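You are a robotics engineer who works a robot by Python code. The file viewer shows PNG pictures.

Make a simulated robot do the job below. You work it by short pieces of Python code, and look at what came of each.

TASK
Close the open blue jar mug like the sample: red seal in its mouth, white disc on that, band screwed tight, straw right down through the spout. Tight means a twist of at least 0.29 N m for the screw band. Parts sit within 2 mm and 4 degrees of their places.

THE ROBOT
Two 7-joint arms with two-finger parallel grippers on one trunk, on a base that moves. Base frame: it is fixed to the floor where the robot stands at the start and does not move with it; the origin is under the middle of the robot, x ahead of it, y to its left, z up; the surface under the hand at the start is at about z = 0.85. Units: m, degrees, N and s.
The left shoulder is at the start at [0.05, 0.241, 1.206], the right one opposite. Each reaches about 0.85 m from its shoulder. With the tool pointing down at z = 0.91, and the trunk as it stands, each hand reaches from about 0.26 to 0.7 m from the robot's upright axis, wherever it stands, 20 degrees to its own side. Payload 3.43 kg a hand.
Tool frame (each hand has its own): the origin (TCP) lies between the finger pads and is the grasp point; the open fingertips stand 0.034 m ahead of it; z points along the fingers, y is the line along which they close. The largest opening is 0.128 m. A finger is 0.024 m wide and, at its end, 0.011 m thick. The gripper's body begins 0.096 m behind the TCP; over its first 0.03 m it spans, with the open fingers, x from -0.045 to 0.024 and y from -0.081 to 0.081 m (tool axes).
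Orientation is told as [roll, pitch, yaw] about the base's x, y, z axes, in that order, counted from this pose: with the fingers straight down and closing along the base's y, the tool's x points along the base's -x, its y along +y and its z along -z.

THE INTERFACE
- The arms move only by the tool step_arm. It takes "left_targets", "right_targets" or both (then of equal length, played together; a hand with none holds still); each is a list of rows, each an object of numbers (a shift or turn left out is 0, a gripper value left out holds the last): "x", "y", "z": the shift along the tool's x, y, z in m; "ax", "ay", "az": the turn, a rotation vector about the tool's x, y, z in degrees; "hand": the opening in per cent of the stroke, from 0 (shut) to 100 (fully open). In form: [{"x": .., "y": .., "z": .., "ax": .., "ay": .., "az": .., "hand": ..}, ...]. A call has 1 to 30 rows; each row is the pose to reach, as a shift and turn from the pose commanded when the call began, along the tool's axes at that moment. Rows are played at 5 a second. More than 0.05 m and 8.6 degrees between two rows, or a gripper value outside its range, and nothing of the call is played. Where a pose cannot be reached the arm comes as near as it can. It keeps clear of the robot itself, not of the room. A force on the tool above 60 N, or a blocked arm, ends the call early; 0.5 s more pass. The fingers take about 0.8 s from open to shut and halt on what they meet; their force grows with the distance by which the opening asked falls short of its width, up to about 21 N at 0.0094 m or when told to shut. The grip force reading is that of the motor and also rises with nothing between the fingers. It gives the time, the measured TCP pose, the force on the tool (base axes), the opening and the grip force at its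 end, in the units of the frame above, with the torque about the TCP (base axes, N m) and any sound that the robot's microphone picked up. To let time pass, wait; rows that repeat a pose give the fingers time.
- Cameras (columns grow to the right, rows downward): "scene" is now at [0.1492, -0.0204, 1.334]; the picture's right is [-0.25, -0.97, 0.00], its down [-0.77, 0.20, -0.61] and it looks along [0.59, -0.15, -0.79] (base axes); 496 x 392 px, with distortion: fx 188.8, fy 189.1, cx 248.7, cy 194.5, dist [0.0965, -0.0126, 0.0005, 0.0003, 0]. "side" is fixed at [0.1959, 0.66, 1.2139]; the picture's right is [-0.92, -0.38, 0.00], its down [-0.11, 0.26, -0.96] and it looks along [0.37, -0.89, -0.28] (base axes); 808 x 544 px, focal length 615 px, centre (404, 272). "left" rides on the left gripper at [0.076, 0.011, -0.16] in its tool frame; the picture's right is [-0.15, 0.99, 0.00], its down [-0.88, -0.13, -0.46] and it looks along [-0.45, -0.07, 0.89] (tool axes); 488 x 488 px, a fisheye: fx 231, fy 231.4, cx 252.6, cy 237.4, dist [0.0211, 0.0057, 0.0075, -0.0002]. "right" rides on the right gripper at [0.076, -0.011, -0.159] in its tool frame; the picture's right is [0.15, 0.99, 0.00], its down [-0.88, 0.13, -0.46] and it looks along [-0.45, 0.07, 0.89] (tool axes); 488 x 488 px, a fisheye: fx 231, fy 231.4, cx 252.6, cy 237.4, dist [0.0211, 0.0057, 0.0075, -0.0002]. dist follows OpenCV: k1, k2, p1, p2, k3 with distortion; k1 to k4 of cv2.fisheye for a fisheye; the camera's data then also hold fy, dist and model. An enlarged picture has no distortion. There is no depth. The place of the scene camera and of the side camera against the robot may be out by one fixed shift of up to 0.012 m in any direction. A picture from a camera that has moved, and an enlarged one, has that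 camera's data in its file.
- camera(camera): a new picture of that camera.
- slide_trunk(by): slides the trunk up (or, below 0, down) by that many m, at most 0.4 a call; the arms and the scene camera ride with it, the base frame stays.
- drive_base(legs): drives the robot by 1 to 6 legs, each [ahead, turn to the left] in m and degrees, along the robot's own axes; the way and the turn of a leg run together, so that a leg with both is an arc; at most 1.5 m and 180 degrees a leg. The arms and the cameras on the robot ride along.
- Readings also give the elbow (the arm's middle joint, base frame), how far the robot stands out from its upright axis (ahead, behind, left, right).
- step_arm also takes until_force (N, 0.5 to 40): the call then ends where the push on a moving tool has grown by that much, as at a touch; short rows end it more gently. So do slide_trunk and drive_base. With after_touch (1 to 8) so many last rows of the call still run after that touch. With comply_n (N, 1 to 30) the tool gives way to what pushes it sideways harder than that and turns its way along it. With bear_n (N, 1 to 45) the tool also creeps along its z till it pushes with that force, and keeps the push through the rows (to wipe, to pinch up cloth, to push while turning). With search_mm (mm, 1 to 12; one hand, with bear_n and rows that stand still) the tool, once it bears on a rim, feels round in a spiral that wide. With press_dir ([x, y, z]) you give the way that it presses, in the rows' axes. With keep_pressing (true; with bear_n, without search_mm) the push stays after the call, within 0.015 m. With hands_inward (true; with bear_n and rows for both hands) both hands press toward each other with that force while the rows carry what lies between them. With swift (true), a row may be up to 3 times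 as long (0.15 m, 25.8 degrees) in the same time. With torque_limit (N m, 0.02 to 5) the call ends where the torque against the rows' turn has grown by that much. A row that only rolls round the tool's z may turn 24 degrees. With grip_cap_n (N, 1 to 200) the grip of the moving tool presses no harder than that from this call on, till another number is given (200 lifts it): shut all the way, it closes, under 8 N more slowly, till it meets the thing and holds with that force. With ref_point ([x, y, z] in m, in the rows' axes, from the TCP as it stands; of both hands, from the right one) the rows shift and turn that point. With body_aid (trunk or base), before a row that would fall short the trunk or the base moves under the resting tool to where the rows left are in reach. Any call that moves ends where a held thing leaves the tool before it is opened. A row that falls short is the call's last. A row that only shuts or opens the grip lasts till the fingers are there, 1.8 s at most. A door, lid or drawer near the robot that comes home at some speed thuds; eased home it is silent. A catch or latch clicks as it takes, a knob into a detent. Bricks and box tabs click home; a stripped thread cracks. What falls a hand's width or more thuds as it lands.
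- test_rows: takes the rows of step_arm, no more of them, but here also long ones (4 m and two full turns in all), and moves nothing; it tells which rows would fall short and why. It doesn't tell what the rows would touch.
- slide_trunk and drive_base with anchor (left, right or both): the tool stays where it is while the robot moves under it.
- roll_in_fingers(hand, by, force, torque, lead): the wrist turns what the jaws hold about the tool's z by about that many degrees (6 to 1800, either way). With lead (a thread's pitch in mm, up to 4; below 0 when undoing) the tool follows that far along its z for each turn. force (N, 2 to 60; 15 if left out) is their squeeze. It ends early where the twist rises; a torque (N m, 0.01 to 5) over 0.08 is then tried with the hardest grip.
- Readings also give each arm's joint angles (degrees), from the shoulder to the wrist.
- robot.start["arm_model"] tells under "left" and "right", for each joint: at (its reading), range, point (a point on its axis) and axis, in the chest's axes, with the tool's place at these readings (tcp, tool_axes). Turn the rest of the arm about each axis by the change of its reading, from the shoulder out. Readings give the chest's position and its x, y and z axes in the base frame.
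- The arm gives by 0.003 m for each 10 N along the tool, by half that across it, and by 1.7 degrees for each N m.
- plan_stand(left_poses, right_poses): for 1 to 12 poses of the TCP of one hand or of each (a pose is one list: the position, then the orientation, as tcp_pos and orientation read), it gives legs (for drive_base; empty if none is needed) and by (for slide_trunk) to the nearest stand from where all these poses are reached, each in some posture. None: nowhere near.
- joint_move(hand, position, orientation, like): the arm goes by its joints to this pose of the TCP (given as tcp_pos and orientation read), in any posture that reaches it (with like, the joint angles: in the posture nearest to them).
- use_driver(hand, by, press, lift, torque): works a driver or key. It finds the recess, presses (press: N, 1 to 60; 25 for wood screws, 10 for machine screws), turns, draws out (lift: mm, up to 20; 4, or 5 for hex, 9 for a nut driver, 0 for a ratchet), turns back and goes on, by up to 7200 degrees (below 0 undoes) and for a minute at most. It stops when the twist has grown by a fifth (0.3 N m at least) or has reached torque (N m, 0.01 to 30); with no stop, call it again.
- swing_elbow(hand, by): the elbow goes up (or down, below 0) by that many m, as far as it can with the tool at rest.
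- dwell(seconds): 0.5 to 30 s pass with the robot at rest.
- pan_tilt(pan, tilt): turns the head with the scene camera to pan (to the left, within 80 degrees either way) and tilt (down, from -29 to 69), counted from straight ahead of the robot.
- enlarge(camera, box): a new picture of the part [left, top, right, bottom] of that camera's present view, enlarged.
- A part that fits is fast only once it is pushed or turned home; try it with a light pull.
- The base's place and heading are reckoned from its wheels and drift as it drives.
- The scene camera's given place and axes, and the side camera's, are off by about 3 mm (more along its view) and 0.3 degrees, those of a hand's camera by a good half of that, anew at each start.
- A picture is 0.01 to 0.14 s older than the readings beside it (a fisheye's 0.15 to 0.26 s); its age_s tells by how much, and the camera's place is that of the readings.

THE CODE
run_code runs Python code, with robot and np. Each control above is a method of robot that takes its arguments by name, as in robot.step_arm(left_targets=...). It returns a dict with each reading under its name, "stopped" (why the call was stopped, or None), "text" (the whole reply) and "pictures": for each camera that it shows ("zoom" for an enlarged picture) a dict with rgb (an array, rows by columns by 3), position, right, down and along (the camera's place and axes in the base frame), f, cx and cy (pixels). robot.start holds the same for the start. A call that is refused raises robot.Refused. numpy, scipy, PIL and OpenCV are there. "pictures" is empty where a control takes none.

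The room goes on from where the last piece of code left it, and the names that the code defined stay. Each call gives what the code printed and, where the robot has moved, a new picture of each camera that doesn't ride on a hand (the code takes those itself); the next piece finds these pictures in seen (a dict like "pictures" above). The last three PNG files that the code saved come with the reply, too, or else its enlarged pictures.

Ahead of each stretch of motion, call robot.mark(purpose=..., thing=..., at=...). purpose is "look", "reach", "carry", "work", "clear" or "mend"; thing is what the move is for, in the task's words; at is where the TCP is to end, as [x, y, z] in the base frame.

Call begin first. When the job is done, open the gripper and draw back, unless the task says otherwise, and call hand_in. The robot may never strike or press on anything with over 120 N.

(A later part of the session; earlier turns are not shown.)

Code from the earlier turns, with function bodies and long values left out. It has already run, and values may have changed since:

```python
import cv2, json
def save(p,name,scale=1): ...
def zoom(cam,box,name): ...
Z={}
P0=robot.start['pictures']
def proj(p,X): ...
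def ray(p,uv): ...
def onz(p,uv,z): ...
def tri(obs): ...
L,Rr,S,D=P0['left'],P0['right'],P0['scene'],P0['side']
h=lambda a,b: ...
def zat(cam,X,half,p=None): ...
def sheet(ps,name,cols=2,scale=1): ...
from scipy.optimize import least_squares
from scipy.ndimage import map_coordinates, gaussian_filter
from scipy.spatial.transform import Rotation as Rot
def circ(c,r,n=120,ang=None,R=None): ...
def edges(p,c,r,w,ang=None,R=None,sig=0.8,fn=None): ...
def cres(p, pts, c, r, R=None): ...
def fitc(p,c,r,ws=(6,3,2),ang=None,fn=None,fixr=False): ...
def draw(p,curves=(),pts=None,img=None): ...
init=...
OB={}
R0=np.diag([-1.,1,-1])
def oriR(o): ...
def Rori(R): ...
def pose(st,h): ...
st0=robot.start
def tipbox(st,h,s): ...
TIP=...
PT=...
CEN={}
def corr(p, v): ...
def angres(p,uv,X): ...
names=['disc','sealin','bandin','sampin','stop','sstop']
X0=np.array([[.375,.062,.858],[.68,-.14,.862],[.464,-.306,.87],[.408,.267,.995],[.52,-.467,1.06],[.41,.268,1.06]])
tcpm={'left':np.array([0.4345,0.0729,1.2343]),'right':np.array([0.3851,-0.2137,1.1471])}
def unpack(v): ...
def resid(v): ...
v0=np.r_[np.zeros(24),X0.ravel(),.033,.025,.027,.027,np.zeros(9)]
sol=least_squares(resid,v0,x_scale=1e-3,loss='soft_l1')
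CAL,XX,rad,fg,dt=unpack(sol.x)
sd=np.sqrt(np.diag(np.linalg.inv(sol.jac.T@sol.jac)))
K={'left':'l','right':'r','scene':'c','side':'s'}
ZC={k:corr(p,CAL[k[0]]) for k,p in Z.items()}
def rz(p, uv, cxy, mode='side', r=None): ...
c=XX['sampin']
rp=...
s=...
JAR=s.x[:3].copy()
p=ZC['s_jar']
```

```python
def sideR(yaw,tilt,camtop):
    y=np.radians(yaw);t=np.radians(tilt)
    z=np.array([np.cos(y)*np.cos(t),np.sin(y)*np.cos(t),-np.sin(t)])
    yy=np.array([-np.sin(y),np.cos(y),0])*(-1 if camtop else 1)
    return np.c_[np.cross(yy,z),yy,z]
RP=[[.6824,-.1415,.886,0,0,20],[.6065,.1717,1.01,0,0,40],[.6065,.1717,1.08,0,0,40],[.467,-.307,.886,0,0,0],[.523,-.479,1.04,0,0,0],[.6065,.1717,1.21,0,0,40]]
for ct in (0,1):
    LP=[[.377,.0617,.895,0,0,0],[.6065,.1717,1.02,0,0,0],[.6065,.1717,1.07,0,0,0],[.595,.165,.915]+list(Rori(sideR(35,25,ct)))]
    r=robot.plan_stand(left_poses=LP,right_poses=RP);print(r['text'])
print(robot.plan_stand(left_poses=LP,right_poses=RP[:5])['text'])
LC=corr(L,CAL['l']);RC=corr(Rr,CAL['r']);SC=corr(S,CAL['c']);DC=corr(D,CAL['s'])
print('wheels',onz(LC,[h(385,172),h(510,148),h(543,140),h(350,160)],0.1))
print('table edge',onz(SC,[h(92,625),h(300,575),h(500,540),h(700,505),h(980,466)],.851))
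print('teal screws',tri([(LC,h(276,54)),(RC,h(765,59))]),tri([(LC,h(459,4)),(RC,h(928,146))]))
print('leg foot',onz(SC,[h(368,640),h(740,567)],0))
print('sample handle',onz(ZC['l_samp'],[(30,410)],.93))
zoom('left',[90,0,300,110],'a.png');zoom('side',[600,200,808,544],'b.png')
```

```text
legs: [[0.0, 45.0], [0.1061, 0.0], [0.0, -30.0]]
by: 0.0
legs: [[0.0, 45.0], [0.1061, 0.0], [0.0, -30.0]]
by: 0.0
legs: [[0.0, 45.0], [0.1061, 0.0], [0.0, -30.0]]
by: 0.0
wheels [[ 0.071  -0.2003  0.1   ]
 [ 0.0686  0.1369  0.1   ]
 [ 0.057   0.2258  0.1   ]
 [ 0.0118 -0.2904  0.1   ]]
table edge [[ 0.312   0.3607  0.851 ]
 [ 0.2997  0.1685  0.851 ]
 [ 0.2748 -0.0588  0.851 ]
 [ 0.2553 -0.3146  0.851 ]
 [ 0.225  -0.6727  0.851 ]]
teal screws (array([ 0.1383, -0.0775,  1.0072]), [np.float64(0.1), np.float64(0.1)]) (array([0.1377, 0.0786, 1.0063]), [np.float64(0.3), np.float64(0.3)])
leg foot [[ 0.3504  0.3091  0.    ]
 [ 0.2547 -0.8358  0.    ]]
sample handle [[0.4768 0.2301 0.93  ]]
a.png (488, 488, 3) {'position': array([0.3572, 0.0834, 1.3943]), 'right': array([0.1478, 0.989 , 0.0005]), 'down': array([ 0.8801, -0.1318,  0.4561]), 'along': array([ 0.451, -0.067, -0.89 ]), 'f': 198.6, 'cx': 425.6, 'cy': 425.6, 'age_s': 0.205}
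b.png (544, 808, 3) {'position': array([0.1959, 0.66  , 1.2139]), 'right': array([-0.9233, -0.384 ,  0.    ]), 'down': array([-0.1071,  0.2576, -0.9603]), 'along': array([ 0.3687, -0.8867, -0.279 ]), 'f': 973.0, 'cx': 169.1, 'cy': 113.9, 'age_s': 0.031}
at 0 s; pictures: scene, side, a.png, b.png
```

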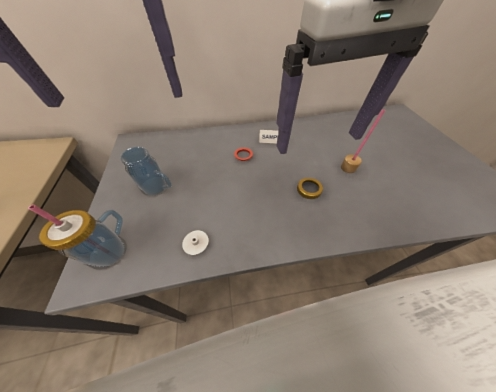

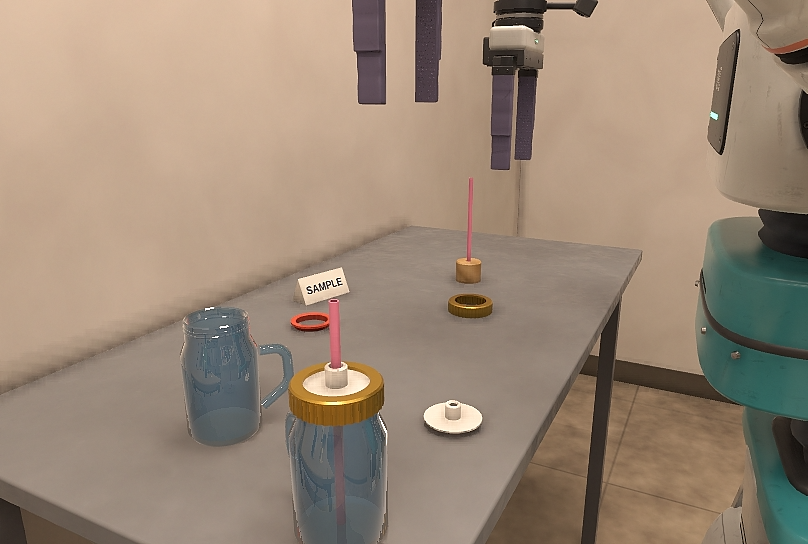

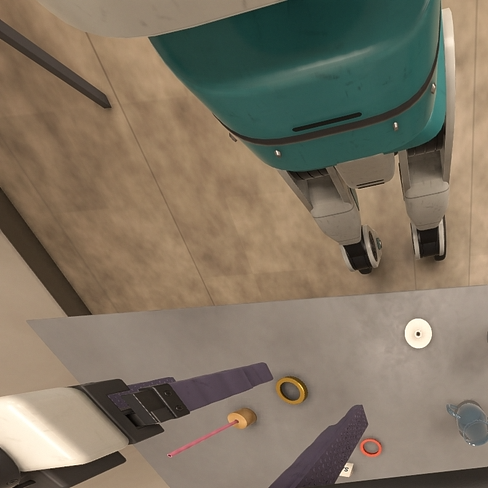

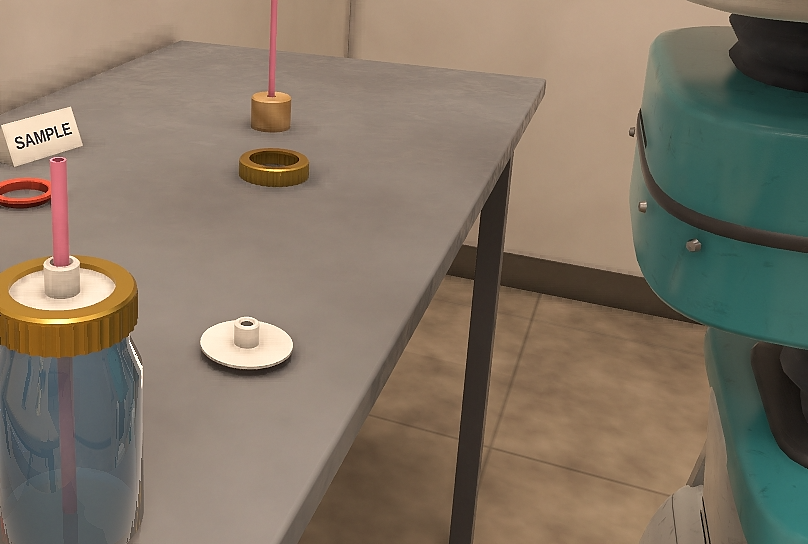

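```python
AM=robot.start['arm_model']
def fk(hd,q,chest=None):
    m=AM[hd];R=np.eye(3);t=np.zeros(3);pts=[]
    for i in range(7):
        p=np.array(m['point'][i]);a=np.array(m['axis'][i]);a=a/np.linalg.norm(a)
        pts.append(R@p+t)
        Ri=Rot.from_rotvec(a*np.radians(q[i]-m['at'][i])).as_matrix()
        t=t+R@(p-Ri@p);R=R@Ri
    pts.append(R@np.array(m['tcp'])+t);pts=np.array(pts);Rt=R@np.array(m['tool_axes']).T
    if chest is not None: pts=pts@chest[1].T+chest[0];Rt=chest[1]@Rt
    return pts,Rt
def ik(hd,P,R,q0,chest):
    rg=np.array(AM[hd]['range'])
    def f(q):
        pts,Rt=fk(hd,q,chest)
        return np.r_[(pts[-1]-P)*1000,np.degrees(Rot.from_matrix(Rt@R.T).as_rotvec())*3,(q-q0)*0.02]
    s=least_squares(f,np.clip(q0,rg[:,0]+3.1,rg[:,1]-3.1),bounds=(rg[:,0]+3,rg[:,1]-3))
    return s.x,np.linalg.norm(s.fun[:6])
def chest_after(a,t):
    th=np.radians(t);return np.array([a*np.sin(th)/th,a*(1-np.cos(th))/th,1.206]),Rot.from_euler('z',t,degrees=True).as_matrix()
from scipy.spatial.transform import Slerp
def sim(hd,poses,q,chest,n=6):
    for P,R in poses:
        pts,Rt=fk(hd,q,chest);sl=Slerp([0,1],Rot.from_matrix([Rt,R]));w=0
        for u in np.linspace(0,1,n+1)[1:]:
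            q,e=ik(hd,pts[-1]*(1-u)+np.array(P)*u,sl(u).as_matrix(),q,chest);w=max(w,e)
        pp=fk(hd,q,chest)[0]
        print(hd,np.round(P,3),np.round(q),'err',round(w,1),'elbow',pp[3].round(2),'wrist',pp[5].round(2))
    return q
dn=lambda y:oriR([0,0,y])
ch=chest_after(.085,20)
sim('right',[([.6824,-.1415,.89],dn(20)),([.6065,.1717,1.05],dn(30)),([.467,-.307,.886],dn(30)),([.6065,.1717,1.01],dn(60)),([.523,-.479,1.04],dn(0)),([.523,-.479,1.12],dn(0)),([.6065,.1717,1.21],dn(30)),([.6065,.1717,1.05],dn(30))],np.array(st0['right_joint angles']),ch)
q=sim('left',[([.377,.0617,.895],dn(10)),([.6065,.1717,1.06],dn(20))],np.array(st0['left_joint angles']),ch)
for tl in (25,40):
    sim('left',[([.52,.12,1.02],sideR(35,tl+10,0)),([.595,.165,.915],sideR(35,tl,0))],q,ch)
```

```text
right [ 0.682 -0.142  0.89 ] [ -63.  141.   28.   84.  -58.   52. -158.] err 0.0 elbow [ 0.49 -0.29  1.3 ] wrist [ 0.68 -0.14  1.13]
right [0.606 0.172 1.05 ] [ -63.  144.   67.  101.  -72.   56. -130.] err 96.6 elbow [ 0.49 -0.27  1.32] wrist [0.57 0.02 1.27]
right [ 0.467 -0.307  0.886] [ -63.   69.   50.  131. -106.   86. -166.] err 0.0 elbow [ 0.24 -0.5   1.15] wrist [ 0.47 -0.31  1.12]
right [0.606 0.172 1.01 ] [ -63.  144.   62.  103.  -73.   50. -160.] err 101.9 elbow [ 0.49 -0.27  1.32] wrist [0.57 0.01 1.24]
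right [ 0.523 -0.479  1.04 ] [ -63.   70.   85.  100.  -96.  112. -169.] err 5.7 elbow [ 0.24 -0.5   1.17] wrist [ 0.52 -0.47  1.28]
right [ 0.523 -0.479  1.12 ] [ -63.   69.   97.  102.  -94.  112. -169.] err 41.9 elbow [ 0.24 -0.5   1.17] wrist [ 0.49 -0.48  1.33]
right [0.606 0.172 1.21 ] [ -63.  144.   89.   92.  -69.   76. -131.] err 102.4 elbow [ 0.49 -0.27  1.32] wrist [0.56 0.01 1.4 ]
right [0.606 0.172 1.05 ] [ -63.  144.   67.  101.  -72.   56. -130.] err 96.6 elbow [ 0.49 -0.27  1.32] wrist [0.57 0.02 1.27]
left [0.377 0.062 0.895] [ 105.   -4. -116.  108.   97.  -61.   97.] err 0.0 elbow [0.34 0.32 1.28] wrist [0.38 0.06 1.13]
left [0.606 0.172 1.06 ] [ 107.   -6. -106.   49.  115.  -89.   51.] err 0.0 elbow [0.34 0.31 1.29] wrist [0.61 0.17 1.3 ]
left [0.52 0.12 1.02] [ 124.  -20. -120.  105.   73.  -83.  140.] err 0.0 elbow [0.32 0.23 1.36] wrist [0.36 0.01 1.16]
left [0.595 0.165 0.915] [  97.  -20. -135.   87.   47.  -86.  141.] err 0.0 elbow [0.36 0.24 1.23] wrist [0.42 0.04 1.01]
left [0.52 0.12 1.02] [ 124.  -11. -117.  102.   83.  -75.  127.] err 0.0 elbow [0.31 0.27 1.36] wrist [0.4  0.03 1.2 ]
left [0.595 0.165 0.915] [ 108.  -19. -136.   88.   65.  -68.  135.] err 0.0 elbow [0.35 0.25 1.28] wrist [0.45 0.06 1.07]
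at 0 s; pictures: none, as the robot has not moved
```

```python
def row(p0,Ra,P,R,hand=None):
    d=Ra.T@(np.asarray(P,float)-p0);a=np.degrees(Rot.from_matrix(Ra.T@R).as_rotvec())
    r=dict(x=float(d[0]),y=float(d[1]),z=float(d[2]),ax=float(a[0]),ay=float(a[1]),az=float(a[2]))
    if hand is not None: r['hand']=float(hand)
    return r
p0,Ra=pose(st0,'right')
for a,t in ((.085,20),(.08,35),(.07,45),(.07,52)):
    ch=chest_after(a,t)
    W=[([.6824,-.1415,.89],dn(t+20)),([.6824,-.1415,1.0],dn(t+20)),([.6065,.1717,1.05],dn(t+30)),([.467,-.307,.886],dn(t)),([.6065,.1717,1.01],dn(t+60)),([.523,-.479,1.04],dn(t-10)),([.523,-.479,1.1],dn(t-10)),([.6065,.1717,1.21],dn(t+30)),([.6065,.1717,1.05],dn(t+30))]
    rows=[row(p0,Ra,ch[1].T@(np.array(P)-ch[0])+[0,0,1.206],ch[1].T@R) for P,R in W]
    print(a,t,robot.test_rows(right_targets=rows)['text'])
```

```text
0.085 20 right hand would fall short: row 1, 3, 4, 5, 6, 7, 8, 9 (row 1: joint 1, 7 at its end (1 is at the shoulder); short by 0.007 m and 1.0 degrees; another posture of the arm reaches the last pose; with body_aid the robot looks for a place from which the rows are in reach)
0.08 35 right hand would fall short: row 1, 2, 3, 4, 5, 6, 7, 8, 9 (row 1: joint 1, 7 at its end (1 is at the shoulder); short by 0.059 m and 3.0 degrees; another posture of the arm reaches the last pose; with body_aid the robot looks for a place from which the rows are in reach)
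0.07 45 right hand would fall short: row 1, 2, 3, 4, 5, 6, 7, 8 (row 1: joint 7 at its end (1 is at the shoulder); short by 0.126 m and 5.0 degrees; another posture of the arm reaches the last pose; with body_aid the robot looks for a place from which the rows are in reach)
0.07 52 right hand would fall short: row 1, 2, 3, 4, 5, 6, 7, 8 (row 1: joint 7 at its end (1 is at the shoulder); short by 0.171 m and 7.0 degrees; another posture of the arm reaches the last pose; with body_aid the robot looks for a place from which the rows are in reach)
at 0 s; pictures: scene, side
```

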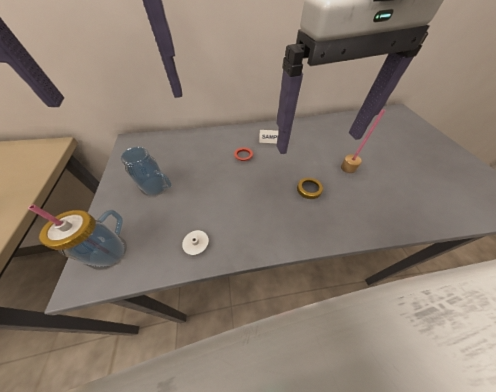

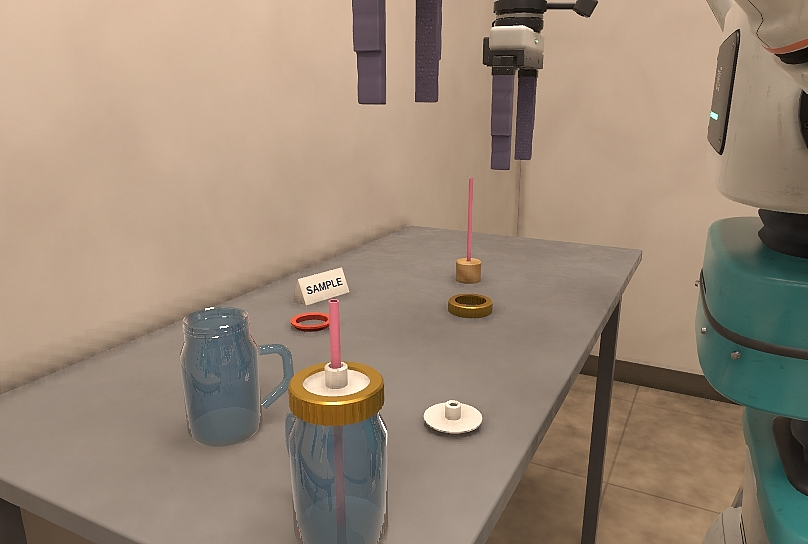

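```python
rng=np.random.default_rng(0)
q0r=np.array(st0['right_joint angles']);rgR=np.array(AM['right']['range'])
ch=chest_after(.085,20)
def pathinfo(qa,qb,ch,hd='right'):
    T=np.array([fk(hd,qa+(qb-qa)*u,ch)[0] for u in np.linspace(0,1,21)])
    a,b=T[0,-1],T[-1,-1];u=np.clip((T[:,-1]-a)@(b-a)/max((b-a)@(b-a),1e-9),0,1)
    dev=np.linalg.norm(T[:,-1]-(a+u[:,None]*(b-a)),axis=1).max()
    return dev,T[:,-1,2].min(),np.linalg.norm(T[:,-1]-[.523,-.479,1.055],axis=1).min(),T
for P,yw in (([.68,-.14,1.10],20),([.68,-.14,.98],20)):
    sols=[]
    for i in range(70):
        q,e=ik('right',np.array(P),dn(yw),rng.uniform(rgR[:,0],rgR[:,1]),ch)
        if e<.5 and q[1]<90 and all(np.abs(q-s).max()>12 for s in sols): sols.append(q)
    sols.sort(key=lambda q:(q[5]>0,q[0]))
    for q in sols:
        d,zm,ds,T=pathinfo(q0r,q,ch);print(np.round(q),round(d,3),round(zm,3),round(ds,3),T[-1,3].round(2))
    print()
```

```text
[  93.   51.  -70.   82.   89. -112.   30.] 0.393 1.083 0.372 [ 0.49 -0.34  1.22]
[ 119.   51. -110.   82.  107.  -96.   28.] 0.341 1.073 0.376 [ 0.47 -0.35  1.3 ]
[ 129.  -20.  127.   82. -130.  -78.  -45.] 0.849 0.923 0.158 [ 0.41 -0.03  1.38]
[ 132.   46. -131.   82.  118.  -86.   24.] 0.303 1.059 0.376 [ 0.45 -0.34  1.35]
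[ 138.  -11.  144.   82. -147.  -70.  -35.] 0.88 0.872 0.189 [ 0.4  -0.07  1.42]
[  93.   51.  -70.   82.  -91.  112. -150.] 0.193 1.061 0.198 [ 0.49 -0.34  1.22]
[ 114.   52. -103.   82.  -76.   99. -151.] 0.182 1.05 0.208 [ 0.47 -0.35  1.29]
[129. -20. 127.  81.  50.  78. 135.] 0.644 0.979 0.106 [ 0.41 -0.03  1.38]
[138. -11. 144.  82.  33.  70. 145.] 0.676 0.945 0.133 [ 0.4  -0.07  1.42]
[ 138.   41. -144.   82.  -53.   80. -160.] 0.154 1.03 0.237 [ 0.44 -0.32  1.37]

[  61.   47.  -43.   87.   68. -112.   27.] 0.441 0.978 0.346 [ 0.47 -0.33  1.11]
[ 86.  56. -83.  87.  88. -94.  31.] 0.399 0.976 0.369 [ 0.48 -0.36  1.2 ]
[ 110.   53. -118.   87.  103.  -79.   30.] 0.351 0.97 0.381 [ 0.47 -0.35  1.27]
[ 118.  -20.  131.   87. -121.  -65.  -50.] 0.835 0.875 0.197 [ 0.43 -0.02  1.33]
[ 125.  -12.  144.   87. -136.  -56.  -42.] 0.859 0.843 0.223 [ 0.44 -0.05  1.37]
[  62.   49.  -46.   87. -110.  110. -152.] 0.219 0.974 0.187 [ 0.47 -0.34  1.12]
[  70.   52.  -58.   87. -103.  104. -151.] 0.215 0.974 0.19 [ 0.48 -0.35  1.15]
[  97.   56.  -98.   87.  -86.   88. -149.] 0.205 0.967 0.198 [ 0.48 -0.36  1.23]
[ 106.   54. -112.   87.  -80.   82. -150.] 0.199 0.963 0.204 [ 0.47 -0.36  1.25]
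[120. -19. 133.  87.  56.  63. 131.] 0.671 0.9 0.169 [ 0.43 -0.02  1.34]
[ 125.   44. -144.   87.  -62.   67. -155.] 0.174 0.946 0.231 [ 0.47 -0.32  1.33]
[125. -12. 144.  87.  44.  56. 138.] 0.693 0.881 0.19 [ 0.44 -0.05  1.37]
at 0 s; pictures: none, as the robot has not moved
```

```python
for a,t in ((.085,20),(.09,14)):
    ch=chest_after(a,t);print(a,t)
    q,e=ik('right',np.array([.68,-.14,1.02]),dn(5),np.array([115,50,-120,87,-73,76,-140.]),ch)
    d,zm,ds,T=pathinfo(q0r,q,ch);print(np.round(q),d,zm,ds)
    if t==20:
        for k in range(0,21,4): print(T[k,3].round(2),T[k,5].round(2),T[k,-1].round(2))
    sim('right',[([.6824,-.1415,.89],dn(5)),([.6065,.1717,1.05],dn(30)),([.467,-.307,.886],dn(10)),([.6065,.1717,1.01],dn(70)),([.523,-.479,1.04],dn(-10)),([.523,-.479,1.12],dn(-10)),([.6065,.1717,1.21],dn(30)),([.6065,.1717,1.05],dn(30))],q,ch)
```

```text
0.085 20
[ 118.   52. -122.   86.  -73.   82. -137.] 0.1862223088620739 0.9900157298576482 0.2136194723789408
[ 0.39 -0.32  1.43] [ 0.52 -0.05  1.38] [ 0.52 -0.05  1.15]
[ 0.31 -0.43  1.38] [ 0.55 -0.26  1.41] [ 0.59 -0.22  1.18]
[ 0.29 -0.49  1.28] [ 0.57 -0.38  1.32] [ 0.6  -0.29  1.11]
[ 0.35 -0.48  1.2 ] [ 0.62 -0.35  1.22] [ 0.62 -0.23  1.02]
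[ 0.43 -0.42  1.2 ] [ 0.67 -0.24  1.2 ] [ 0.63 -0.14  0.99]
[ 0.47 -0.35  1.29] [ 0.68 -0.14  1.26] [ 0.68 -0.14  1.02]
right [ 0.682 -0.142  0.89 ] [ 103.   50. -126.   84.  -78.   66. -136.] err 0.0 elbow [ 0.49 -0.34  1.24] wrist [ 0.68 -0.14  1.13]
right [0.606 0.172 1.05 ] [ 110.    6. -110.   62.  -64.   85. -139.] err 0.0 elbow [ 0.49 -0.11  1.3 ] wrist [0.61 0.17 1.29]
right [ 0.467 -0.307  0.886] [ 111.  110. -126.  131. -105.   83. -146.] err 0.0 elbow [ 0.24 -0.5   1.16] wrist [ 0.47 -0.31  1.12]
right [0.606 0.172 1.01 ] [  93.   10.  -88.   68.  -90.   93. -169.] err 11.3 elbow [ 0.51 -0.12  1.22] wrist [0.59 0.17 1.25]
right [ 0.523 -0.479  1.04 ] [  96.  110.  -81.   99.  -90.  105. -161.] err 0.0 elbow [ 0.23 -0.5   1.2 ] wrist [ 0.52 -0.48  1.28]
right [ 0.523 -0.479  1.12 ] [  73.  108.  -51.   94.  -83.  112. -161.] err 0.0 elbow [ 0.25 -0.5   1.24] wrist [ 0.52 -0.48  1.36]
right [0.606 0.172 1.21 ] [ 122.   -3. -109.   39.  -54.  103. -150.] err 0.1 elbow [ 0.45 -0.07  1.37] wrist [0.61 0.17 1.45]
right [0.606 0.172 1.05 ] [ 112.    5. -114.   62.  -60.   82. -140.] err 0.0 elbow [ 0.49 -0.1   1.32] wrist [0.61 0.17 1.29]
0.09 14
[ 114.   42. -119.   80.  -70.   81. -138.] 0.21159093250251712 0.984796458089523 0.16690083168611172
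right [ 0.682 -0.142  0.89 ] [ 101.   40. -123.   78.  -76.   66. -138.] err 0.0 elbow [ 0.48 -0.33  1.24] wrist [ 0.68 -0.14  1.13]
right [0.606 0.172 1.05 ] [ 108.   -5. -108.   51.  -64.   87. -143.] err 0.0 elbow [ 0.47 -0.1   1.29] wrist [0.61 0.17 1.29]
right [ 0.467 -0.307  0.886] [ 114.   96. -131.  129. -103.   78. -141.] err 0.0 elbow [ 0.26 -0.51  1.19] wrist [ 0.47 -0.31  1.12]
right [0.606 0.172 1.01 ] [  94.    1.  -89.   64.  -90.   90. -169.] err 20.4 elbow [ 0.49 -0.12  1.23] wrist [0.58 0.16 1.24]
right [ 0.523 -0.479  1.04 ] [  99.  101.  -85.   98.  -90.  104. -158.] err 0.0 elbow [ 0.23 -0.52  1.2 ] wrist [ 0.52 -0.48  1.28]
right [ 0.523 -0.479  1.12 ] [  57.   99.  -35.   93.  -83.  112. -158.] err 0.0 elbow [ 0.25 -0.52  1.24] wrist [ 0.52 -0.48  1.36]
right [0.606 0.172 1.21 ] [ -63.  144.   88.   97.  -69.   66. -133.] err 131.9 elbow [ 0.46 -0.32  1.32] wrist [ 0.55 -0.03  1.39]
right [0.606 0.172 1.05 ] [ -63.  144.   67.  106.  -73.   48. -131.] err 130.0 elbow [ 0.47 -0.32  1.32] wrist [ 0.55 -0.03  1.27]
at 0 s; pictures: none, as the robot has not moved
```

```python
robot.mark(purpose='reach',thing='red seal',at=[0.6824,-0.1415,0.89])
st=robot.drive_base(legs=[[0.082,19]])
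print(st['text'])
```

```text
clock: 1.9
left_tcp_pos: [0.465, 0.223, 1.2347]
left_orientation: [0.1, 0.1, 19.1]
left_ft_force: [-0.1, 1.0, -0.3]
left_wrist_torque: [0.01, 0.02, 0.03]
left_grip_width: 0.1281
left_finger_force: 0.0
left_joint angles: [129.7, 18.6, -97.8, 79.1, 126.1, -102.1, 61.8]
left_elbow: [0.2395, 0.4082, 1.3956]
right_tcp_pos: [0.5107, -0.0626, 1.1468]
right_orientation: [-0.1, 0.0, 18.9]
right_ft_force: [-0.7, 0.1, -0.1]
right_wrist_torque: [0.03, 0.01, -0.02]
right_grip_width: 0.1282
right_finger_force: 0.2
right_joint angles: [-25.3, 142.2, 42.3, 110.7, -45.3, 78.5, -133.2]
right_elbow: [0.3746, -0.3287, 1.4317]
trunk travel left (down, up): [-0.377, 0.024]
robot x, y, heading: [0.0755, 0.0095, 18.6]
stands out: [0.48, 0.28, 0.386, 0.493]
chest position: [0.0772, 0.0138, 1.2069]
chest axes: [[0.9457, 0.3251, 0.0002], [-0.3251, 0.9457, 0.0002], [-0.0001, -0.0003, 1.0]]
head pan, tilt: [-14.5, 52.6]
at 2 s; pictures: scene, side
```

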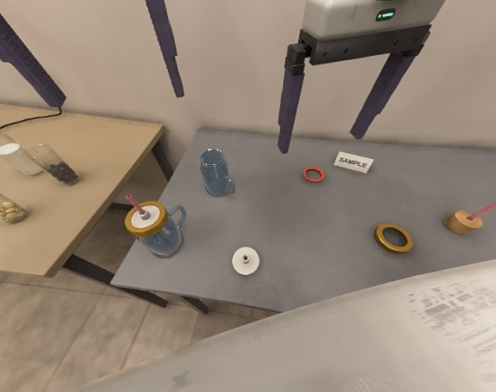

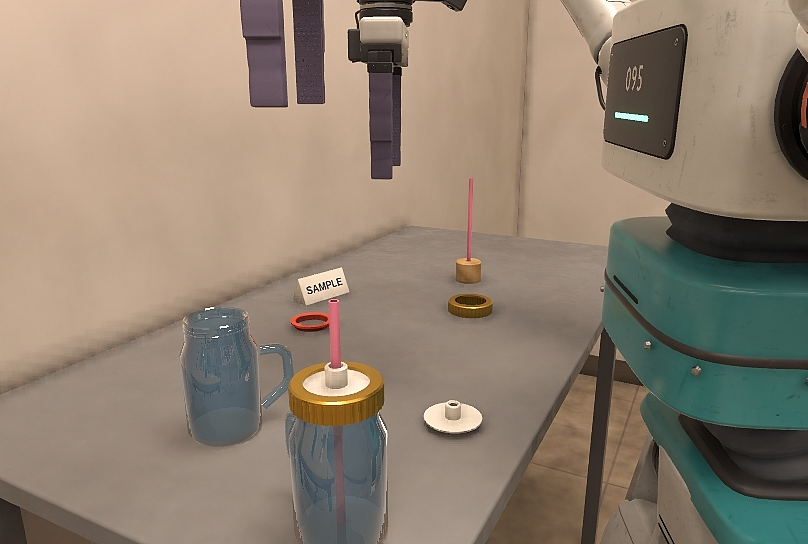

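```python
def cz(cam,X,half):
    p=robot.camera(camera=cam)['pictures'][cam]
    z=zat(cam,X,half,corr(p,CAL[K[cam]]));q=corr(z,CAL[K[cam]]);q['raw']=z;return q
def search(p,c,r,span=0.008,step=0.002,ang=None):
    img=gaussian_filter(np.asarray(p['rgb'],float),(2,2,0));gy,gx=np.gradient(img,axis=(0,1));best=(-1,None)
    if ang is None: ang=np.arange(0,360,4.)
    for dx in np.arange(-span,span+1e-6,step):
        for dy in np.arange(-span,span+1e-6,step):
            cc=np.array(c)+[dx,dy,0];uv=proj(p,circ(cc,r,ang=ang));t=proj(p,circ(cc,r,ang=ang+.5))-uv;t/=np.linalg.norm(t,axis=1)[:,None]
            i=np.clip(np.round(uv[:,1]).astype(int),0,img.shape[0]-1);j=np.clip(np.round(uv[:,0]).astype(int),0,img.shape[1]-1)
            s=np.sqrt(np.linalg.norm(gx[i,j]*t[:,1:]-gy[i,j]*t[:,:1],axis=1)).mean()
            if s>best[0]: best=(s,cc)
    return best[1]
st1=st;ims=[];OB1={}
for cam in ('left','right','scene','side'):
    for o in names[:4]:
        try: p=cz(cam,XX[o],0.055)
        except Exception as e: print(cam,o,e);continue
        try:
            c,r,pts,m=fitc(p,search(p,XX[o],rad[o],step=.001),rad[o],ws=(3,2,2))
            print(cam,o,(c-XX[o])*1000,round(r,4),len(pts));OB1[cam,o]=(p,c,r,len(pts))
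            im=draw(p,[],pts)
        except Exception as e: im=draw(p)
        ims.append(cv2.resize(im,None,fx=330/im.shape[1],fy=330/im.shape[1]))
sheet(ims,'a.png',4)
for hd in ('left','right'):
    p,R=pose(st,hd);c=robot.camera(camera=hd)['pictures'][hd]
    print(hd,R.T@(c['position']-p),R.T@c['right'],R.T@c['down'],R.T@c['along'])
    chs=(np.array(st['chest position']),np.array(st['chest axes']).T)
    print(fk(hd,st[hd+'_joint angles'],chs)[0][-1],p)
print({k:v for k,v in seen['side'].items() if k!='rgb'})
```

```text
left disc [-0.1628  0.0689  0.    ] 0.033 120
left sealin [-0.0932  0.4735  0.    ] 0.0255 120
left bandin [0.1634 0.7639 0.    ] 0.0268 119
left sampin [-0.7078 -0.4127  0.    ] 0.0268 95
right disc [ 0.6937 -2.0853  0.    ] 0.0329 120
right sealin [-0.5189 -1.7951  0.    ] 0.0254 92
right bandin [ 0.0735 -0.9949  0.    ] 0.0267 119
right sampin [ 0.8739 -2.8463  0.    ] 0.0268 115
scene disc [-0.36   -2.1213  0.    ] 0.0331 120
scene sealin [-0.802  -2.4458  0.    ] 0.0254 118
scene bandin [-0.9341 -2.0782  0.    ] 0.0269 117
scene sampin [-0.1475 -2.3035  0.    ] 0.0269 100
side disc [ 0.0876 -0.1305  0.    ] 0.033 113
side sealin [-0.0297  0.1659  0.    ] 0.0254 80
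side bandin [-0.0054 -0.1051  0.    ] 0.0269 120
side sampin [0.1093 0.0357 0.    ] 0.027 110
left [ 0.0776  0.0119 -0.159 ] [-0.1482  0.989   0.0017] [-0.8789 -0.1309 -0.4587] [-0.4535 -0.0694  0.8886]
[0.4644 0.2235 1.2352] [0.465  0.223  1.2347]
right [ 0.0766 -0.0135 -0.1597] [ 0.1465  0.9893 -0.0015] [-0.8807  0.1297 -0.4556] [-0.4505  0.0681  0.8902]
[ 0.5107 -0.0632  1.1475] [ 0.5107 -0.0626  1.1468]
{'position': array([0.1959, 0.66  , 1.2139]), 'right': array([-0.9233, -0.384 ,  0.    ]), 'down': array([-0.1071,  0.2576, -0.9603]), 'along': array([ 0.3687, -0.8867, -0.279 ]), 'f': 615.3, 'cx': 404.0, 'cy': 272.0, 'age_s': 0.038}
at 2 s; pictures: a.png
```

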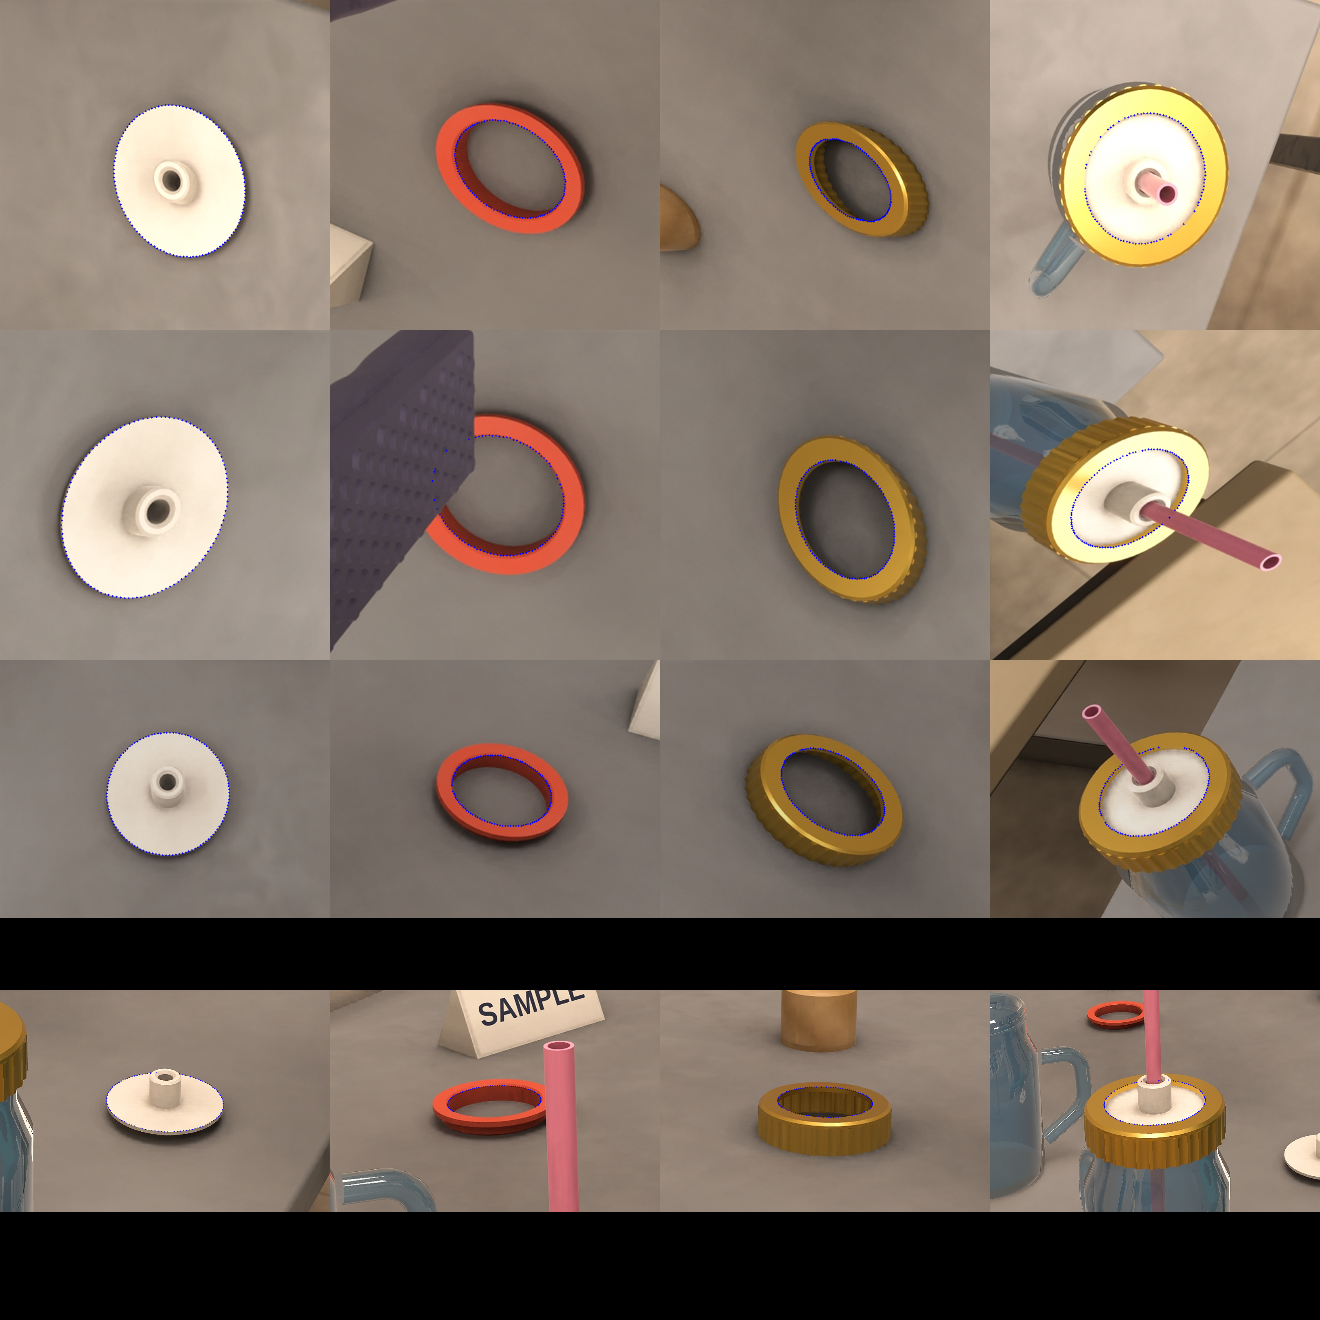

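```python
EXT={}
for i,hd in enumerate(('left','right')):
    c=corr(P0[hd],CAL[K[hd]]);p=tcpm[hd]+dt[i]
    EXT[hd]={'position':R0.T@(c['position']-p),**{k:R0.T@c[k] for k in ('right','down','along')}}
CMD={'left':[np.array([0.4645,0.2235,1.2346]),dn(19.0),100.],'right':[np.array([0.511,-0.0632,1.147]),dn(18.95),100.]}
def onhand(p,hd,tool=None):
    P,R=(CMD[hd][:2] if tool is None else tool);q=dict(p);e=EXT[hd]
    q['position']=P+R@e['position']
    for k in ('right','down','along'): q[k]=R@e[k]
    return q
def hz(hd,X,half):
    p=onhand(robot.camera(camera=hd)['pictures'][hd],hd)
    return onhand(zat(hd,X,half,p),hd)
# scene camera: fixed pose from the known parts
SCN=corr(robot.camera(camera='scene')['pictures']['scene'],CAL['c']);SCN['position']=SCN['position']+[.00056,.00224,0]
def fz(cam,X,half):
    if cam=='side': return cz(cam,X,half)
    z=dict(zat('scene',X,half,SCN))
    for k in ('position','right','down','along'): z[k]=SCN[k]
    return z
from scipy.ndimage import gaussian_filter1d
def plan(hd,wps,v=0.04,w=7.5,blend=0.012,nmin=2):
    # wps: list of (P,R,hand); smooth, eased rows
    P,R,g=CMD[hd];Ps=[P];Rs=[R];gs=[g]
    for a,b,c in wps: Ps.append(np.array(a,float));Rs.append(Rs[-1] if b is None else b);gs.append(gs[-1] if c is None else c)
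    Ps=np.array(Ps);rr=Rot.from_matrix(Rs)
    seg=np.maximum(np.maximum(np.linalg.norm(np.diff(Ps,axis=0),axis=1)/v,np.degrees((rr[:-1].inv()*rr[1:]).magnitude())/w),1e-3)
    s=np.r_[0,np.cumsum(seg)];T=s[-1];u=np.linspace(0,T,600)
    Q=np.stack([np.interp(u,s,Ps[:,k]) for k in range(3)],1)
    if len(wps)>1:
        sg=blend/v/T*600;ext=np.r_[2*Q[0]-Q[:0:-1],Q,2*Q[-1]-Q[-2::-1]];Q=gaussian_filter1d(ext,sg,axis=0)[599:1199]
    n=max(nmin,int(np.ceil(T+2)))
    vel=np.minimum(1,np.minimum(np.arange(1,n+1),np.arange(n,0,-1))/3.);t=np.cumsum(vel)/vel.sum()*T;t[-1]=T
    sl=Slerp(s,rr);rows=[];anyg=any(c is not None for _,_,c in wps)
    for x in t:
        rows.append(row(P,R,[np.interp(x,u,Q[:,k]) for k in range(3)],sl(min(x,T)).as_matrix(),np.interp(x,s,gs) if anyg else None))
    return rows,[Ps[-1],Rs[-1],gs[-1]]
def rep(r,hd):
    print(hd,'t',r['clock'],'stop',r['stopped'],'pos',r[hd+'_tcp_pos'],'d(mm)',np.round((np.array(r[hd+'_tcp_pos'])-CMD[hd][0])*1000,1),'ori',r[hd+'_orientation'],'F',r[hd+'_ft_force'],'T',r[hd+'_wrist_torque'],'w',r[hd+'_grip_width'],r[hd+'_finger_force'],'q',r[hd+'_joint angles'],'elbow',r[hd+'_elbow'],'chest',r['chest position'])
    ex=[l for l in r['text'].split('\n') if not l.startswith(('left_','right_','clock','trunk travel','robot x','stands out','chest','head pan'))]
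    if ex: print(ex)
def go(hd,wps,v=0.04,w=7.5,blend=0.012,test=False,**kw):
    global st
    rows,end=plan(hd,wps,v,w,blend)
    if test: print(len(rows),robot.test_rows(**{hd+'_targets':rows})['text']);return
    st=robot.step_arm(**{hd+'_targets':rows},**kw)
    if st['stopped']: CMD[hd]=[*pose(st,hd),end[2]]
    else: CMD[hd]=end
    rep(st,hd)
def grip(hd,g,**kw):
    global st
    st=robot.step_arm(**{hd+'_targets':[{'hand':float(g)}]},**kw);CMD[hd][2]=float(g);rep(st,hd)
DISC=XX['disc'].copy();SEAL=XX['sealin'].copy();BAND=XX['bandin'].copy()
up=lambda X,z:np.array([X[0],X[1],z])
WL=[(up(DISC,1.02)+[0.01,0.02,0],None,50),(up(DISC,0.935),None,36)]
go('left',WL+[(up(DISC,.895),None,None)],test=True)
```

```text
12 every row is in reach
at 2 s; pictures: scene, side
```

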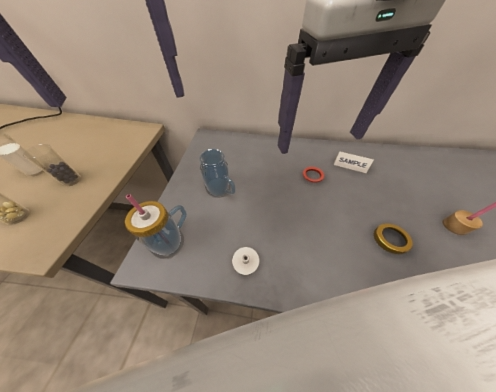

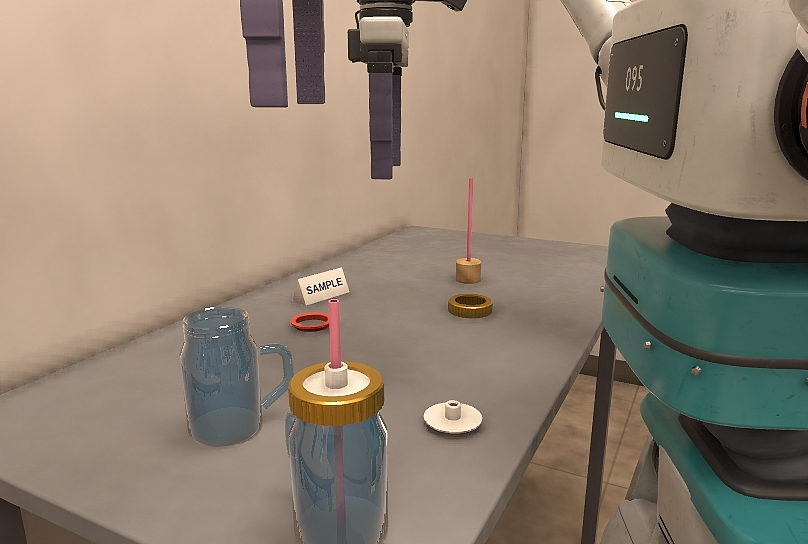

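```python
chs=(np.array(st['chest position']),np.array(st['chest axes']).T)
Pt=up(SEAL,1.0)
q,e=ik('right',Pt,dn(8),np.array([120,48,-130,87,-68,74,-142.]),chs)
print(np.round(q),e,pathinfo(np.array(st['right_joint angles']),q,chs)[:3])
robot.mark(purpose='reach',thing='red seal',at=[0.6824,-0.1415,0.89])
try:
    st=robot.joint_move(hand='right',position=Pt.tolist(),orientation=[0,0,8],like=q.tolist())
    CMD['right']=[Pt,dn(8),100.];rep(st,'right')
    p=hz('right',SEAL,0.05);c,r,pts,m=fitc(p,search(p,SEAL,rad['sealin'],step=.001),rad['sealin'],ws=(3,2,2));print(c,r,len(pts));sheet([draw(p,[],pts)],'a.png',1)
except robot.Refused as e: print('refused',e)
```

```text
[ 119.   47. -130.   83.  -68.   75. -143.] 0.0013159529168043967 (np.float64(0.18755786380900652), np.float64(0.9661321327335535), np.float64(0.20752493022659105))
right t 7.3 stop None pos [0.6815, -0.1409, 1.0006] d(mm) [-0.9  0.6  0.6] ori [-0.2, 0.0, 8.0] F [-0.5, 0.1, -1.1] T [0.03, 0.02, 0.02] w 0.1282 0.0 q [117.1, 47.9, -126.5, 83.0, -70.1, 77.4, -141.8] elbow [0.4659, -0.3413, 1.2963] chest [0.0773, 0.0141, 1.2067]
[ 0.6812 -0.1424  0.86  ] 0.025339338915878543 120
at 7 s; pictures: scene, side, a.png
```

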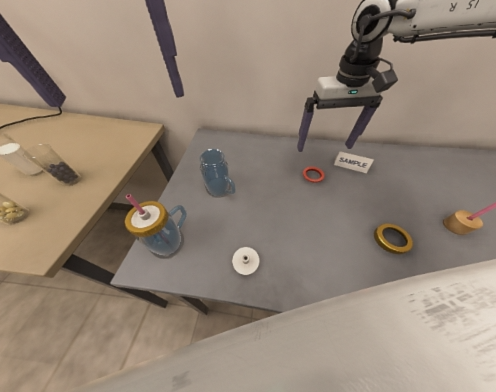

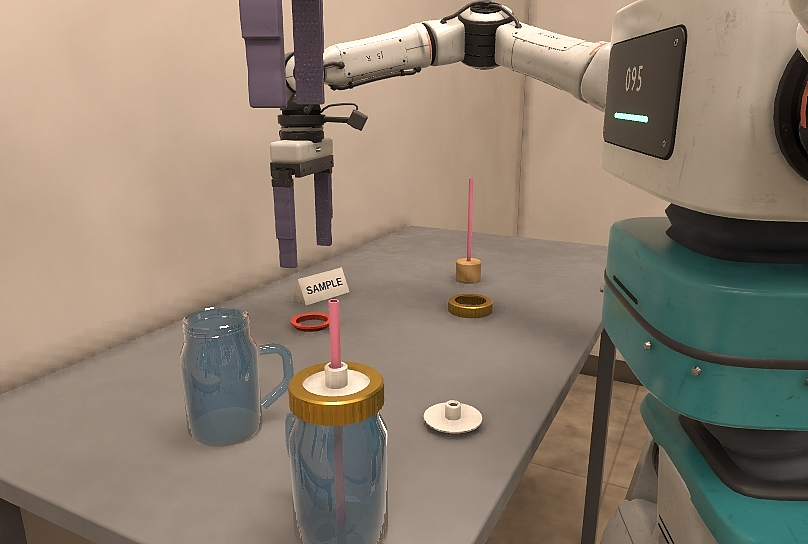

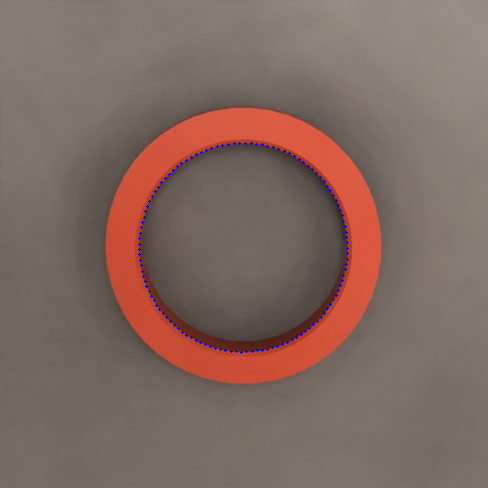

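```python
robot.mark(purpose='reach',thing='white disc',at=up(DISC,.8955).tolist())
go('left',[(up(DISC,1.02)+[0.01,0.02,0],None,50),(up(DISC,0.925),None,32)])
robot.mark(purpose='reach',thing='red seal',at=[0.6815,-0.1422,0.89])
go('right',[([0.6814,-0.1423,0.900],None,64)],v=0.03)
def tips(hd,w=None,tool=None):
    p,R=CMD[hd][:2] if tool is None else tool;w=(st[hd+'_grip_width'] if w is None else w)/2+fg[1];out=[]
    for s in (-1,1):
        c=np.array([[-.0118,s*w,.0],[-.0118,s*w,.0333],[.0118,s*w,.0333],[.0118,s*w,.0]])
        for i in range(3): out+=list(np.linspace(c[i],c[i+1],40))
    return p+np.array(out)@R.T
p=hz('right',SEAL,0.05);c,r,pts,m=fitc(p,search(p,SEAL,.0335,step=.001),.0335,ws=(3,2,2));print(c,r,len(pts))
c,r,pts2,m=fitc(p,c,.0254,ws=(3,2,2));print(c,r,len(pts2))
p2=fz('scene',SEAL,.05)
sheet([draw(p,[tips('right')],np.r_[pts,pts2]),draw(p2,[tips('right'),circ(SEAL,.0335)])],'a.png',2,1.5)
p3=fz('side',SEAL,.04);sheet([draw(p3,[tips('right'),circ(SEAL,.0335)])],'b.png',1,1.5)
```

```text
left t 10.1 stop None pos [0.3778, 0.0627, 0.9245] d(mm) [ 0.8  1.  -0.5] ori [0.1, 0.0, 19.1] F [0.6, -0.1, -0.4] T [-0.04, 0.01, 0.01] w 0.0413 0.1 q [110.4, -2.7, -114.7, 108.9, 103.2, -60.3, 103.8] elbow [0.3308, 0.3209, 1.3066] chest [0.0774, 0.0141, 1.2069]
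["left joints allow a turn about the tool's z of: [270.0, -70.0]"]
right t 11.7 stop None pos [0.6794, -0.1448, 0.8991] d(mm) [-2.  -2.5 -0.9] ori [0.0, -0.1, 8.1] F [0.2, 0.4, 0.0] T [-0.02, 0.01, 0.04] w 0.0818 0.0 q [102.4, 49.0, -122.6, 82.7, -78.2, 68.4, -139.9] elbow [0.4753, -0.3407, 1.2459] chest [0.0774, 0.0141, 1.2068]
["right joints allow a turn about the tool's z of: [310.0, -30.0]"]
[ 0.6827 -0.1408  0.86  ] 0.03348977951846868 120
[ 0.6823 -0.1409  0.86  ] 0.025262372660087584 120
at 12 s; pictures: scene, side, a.png, b.png
```

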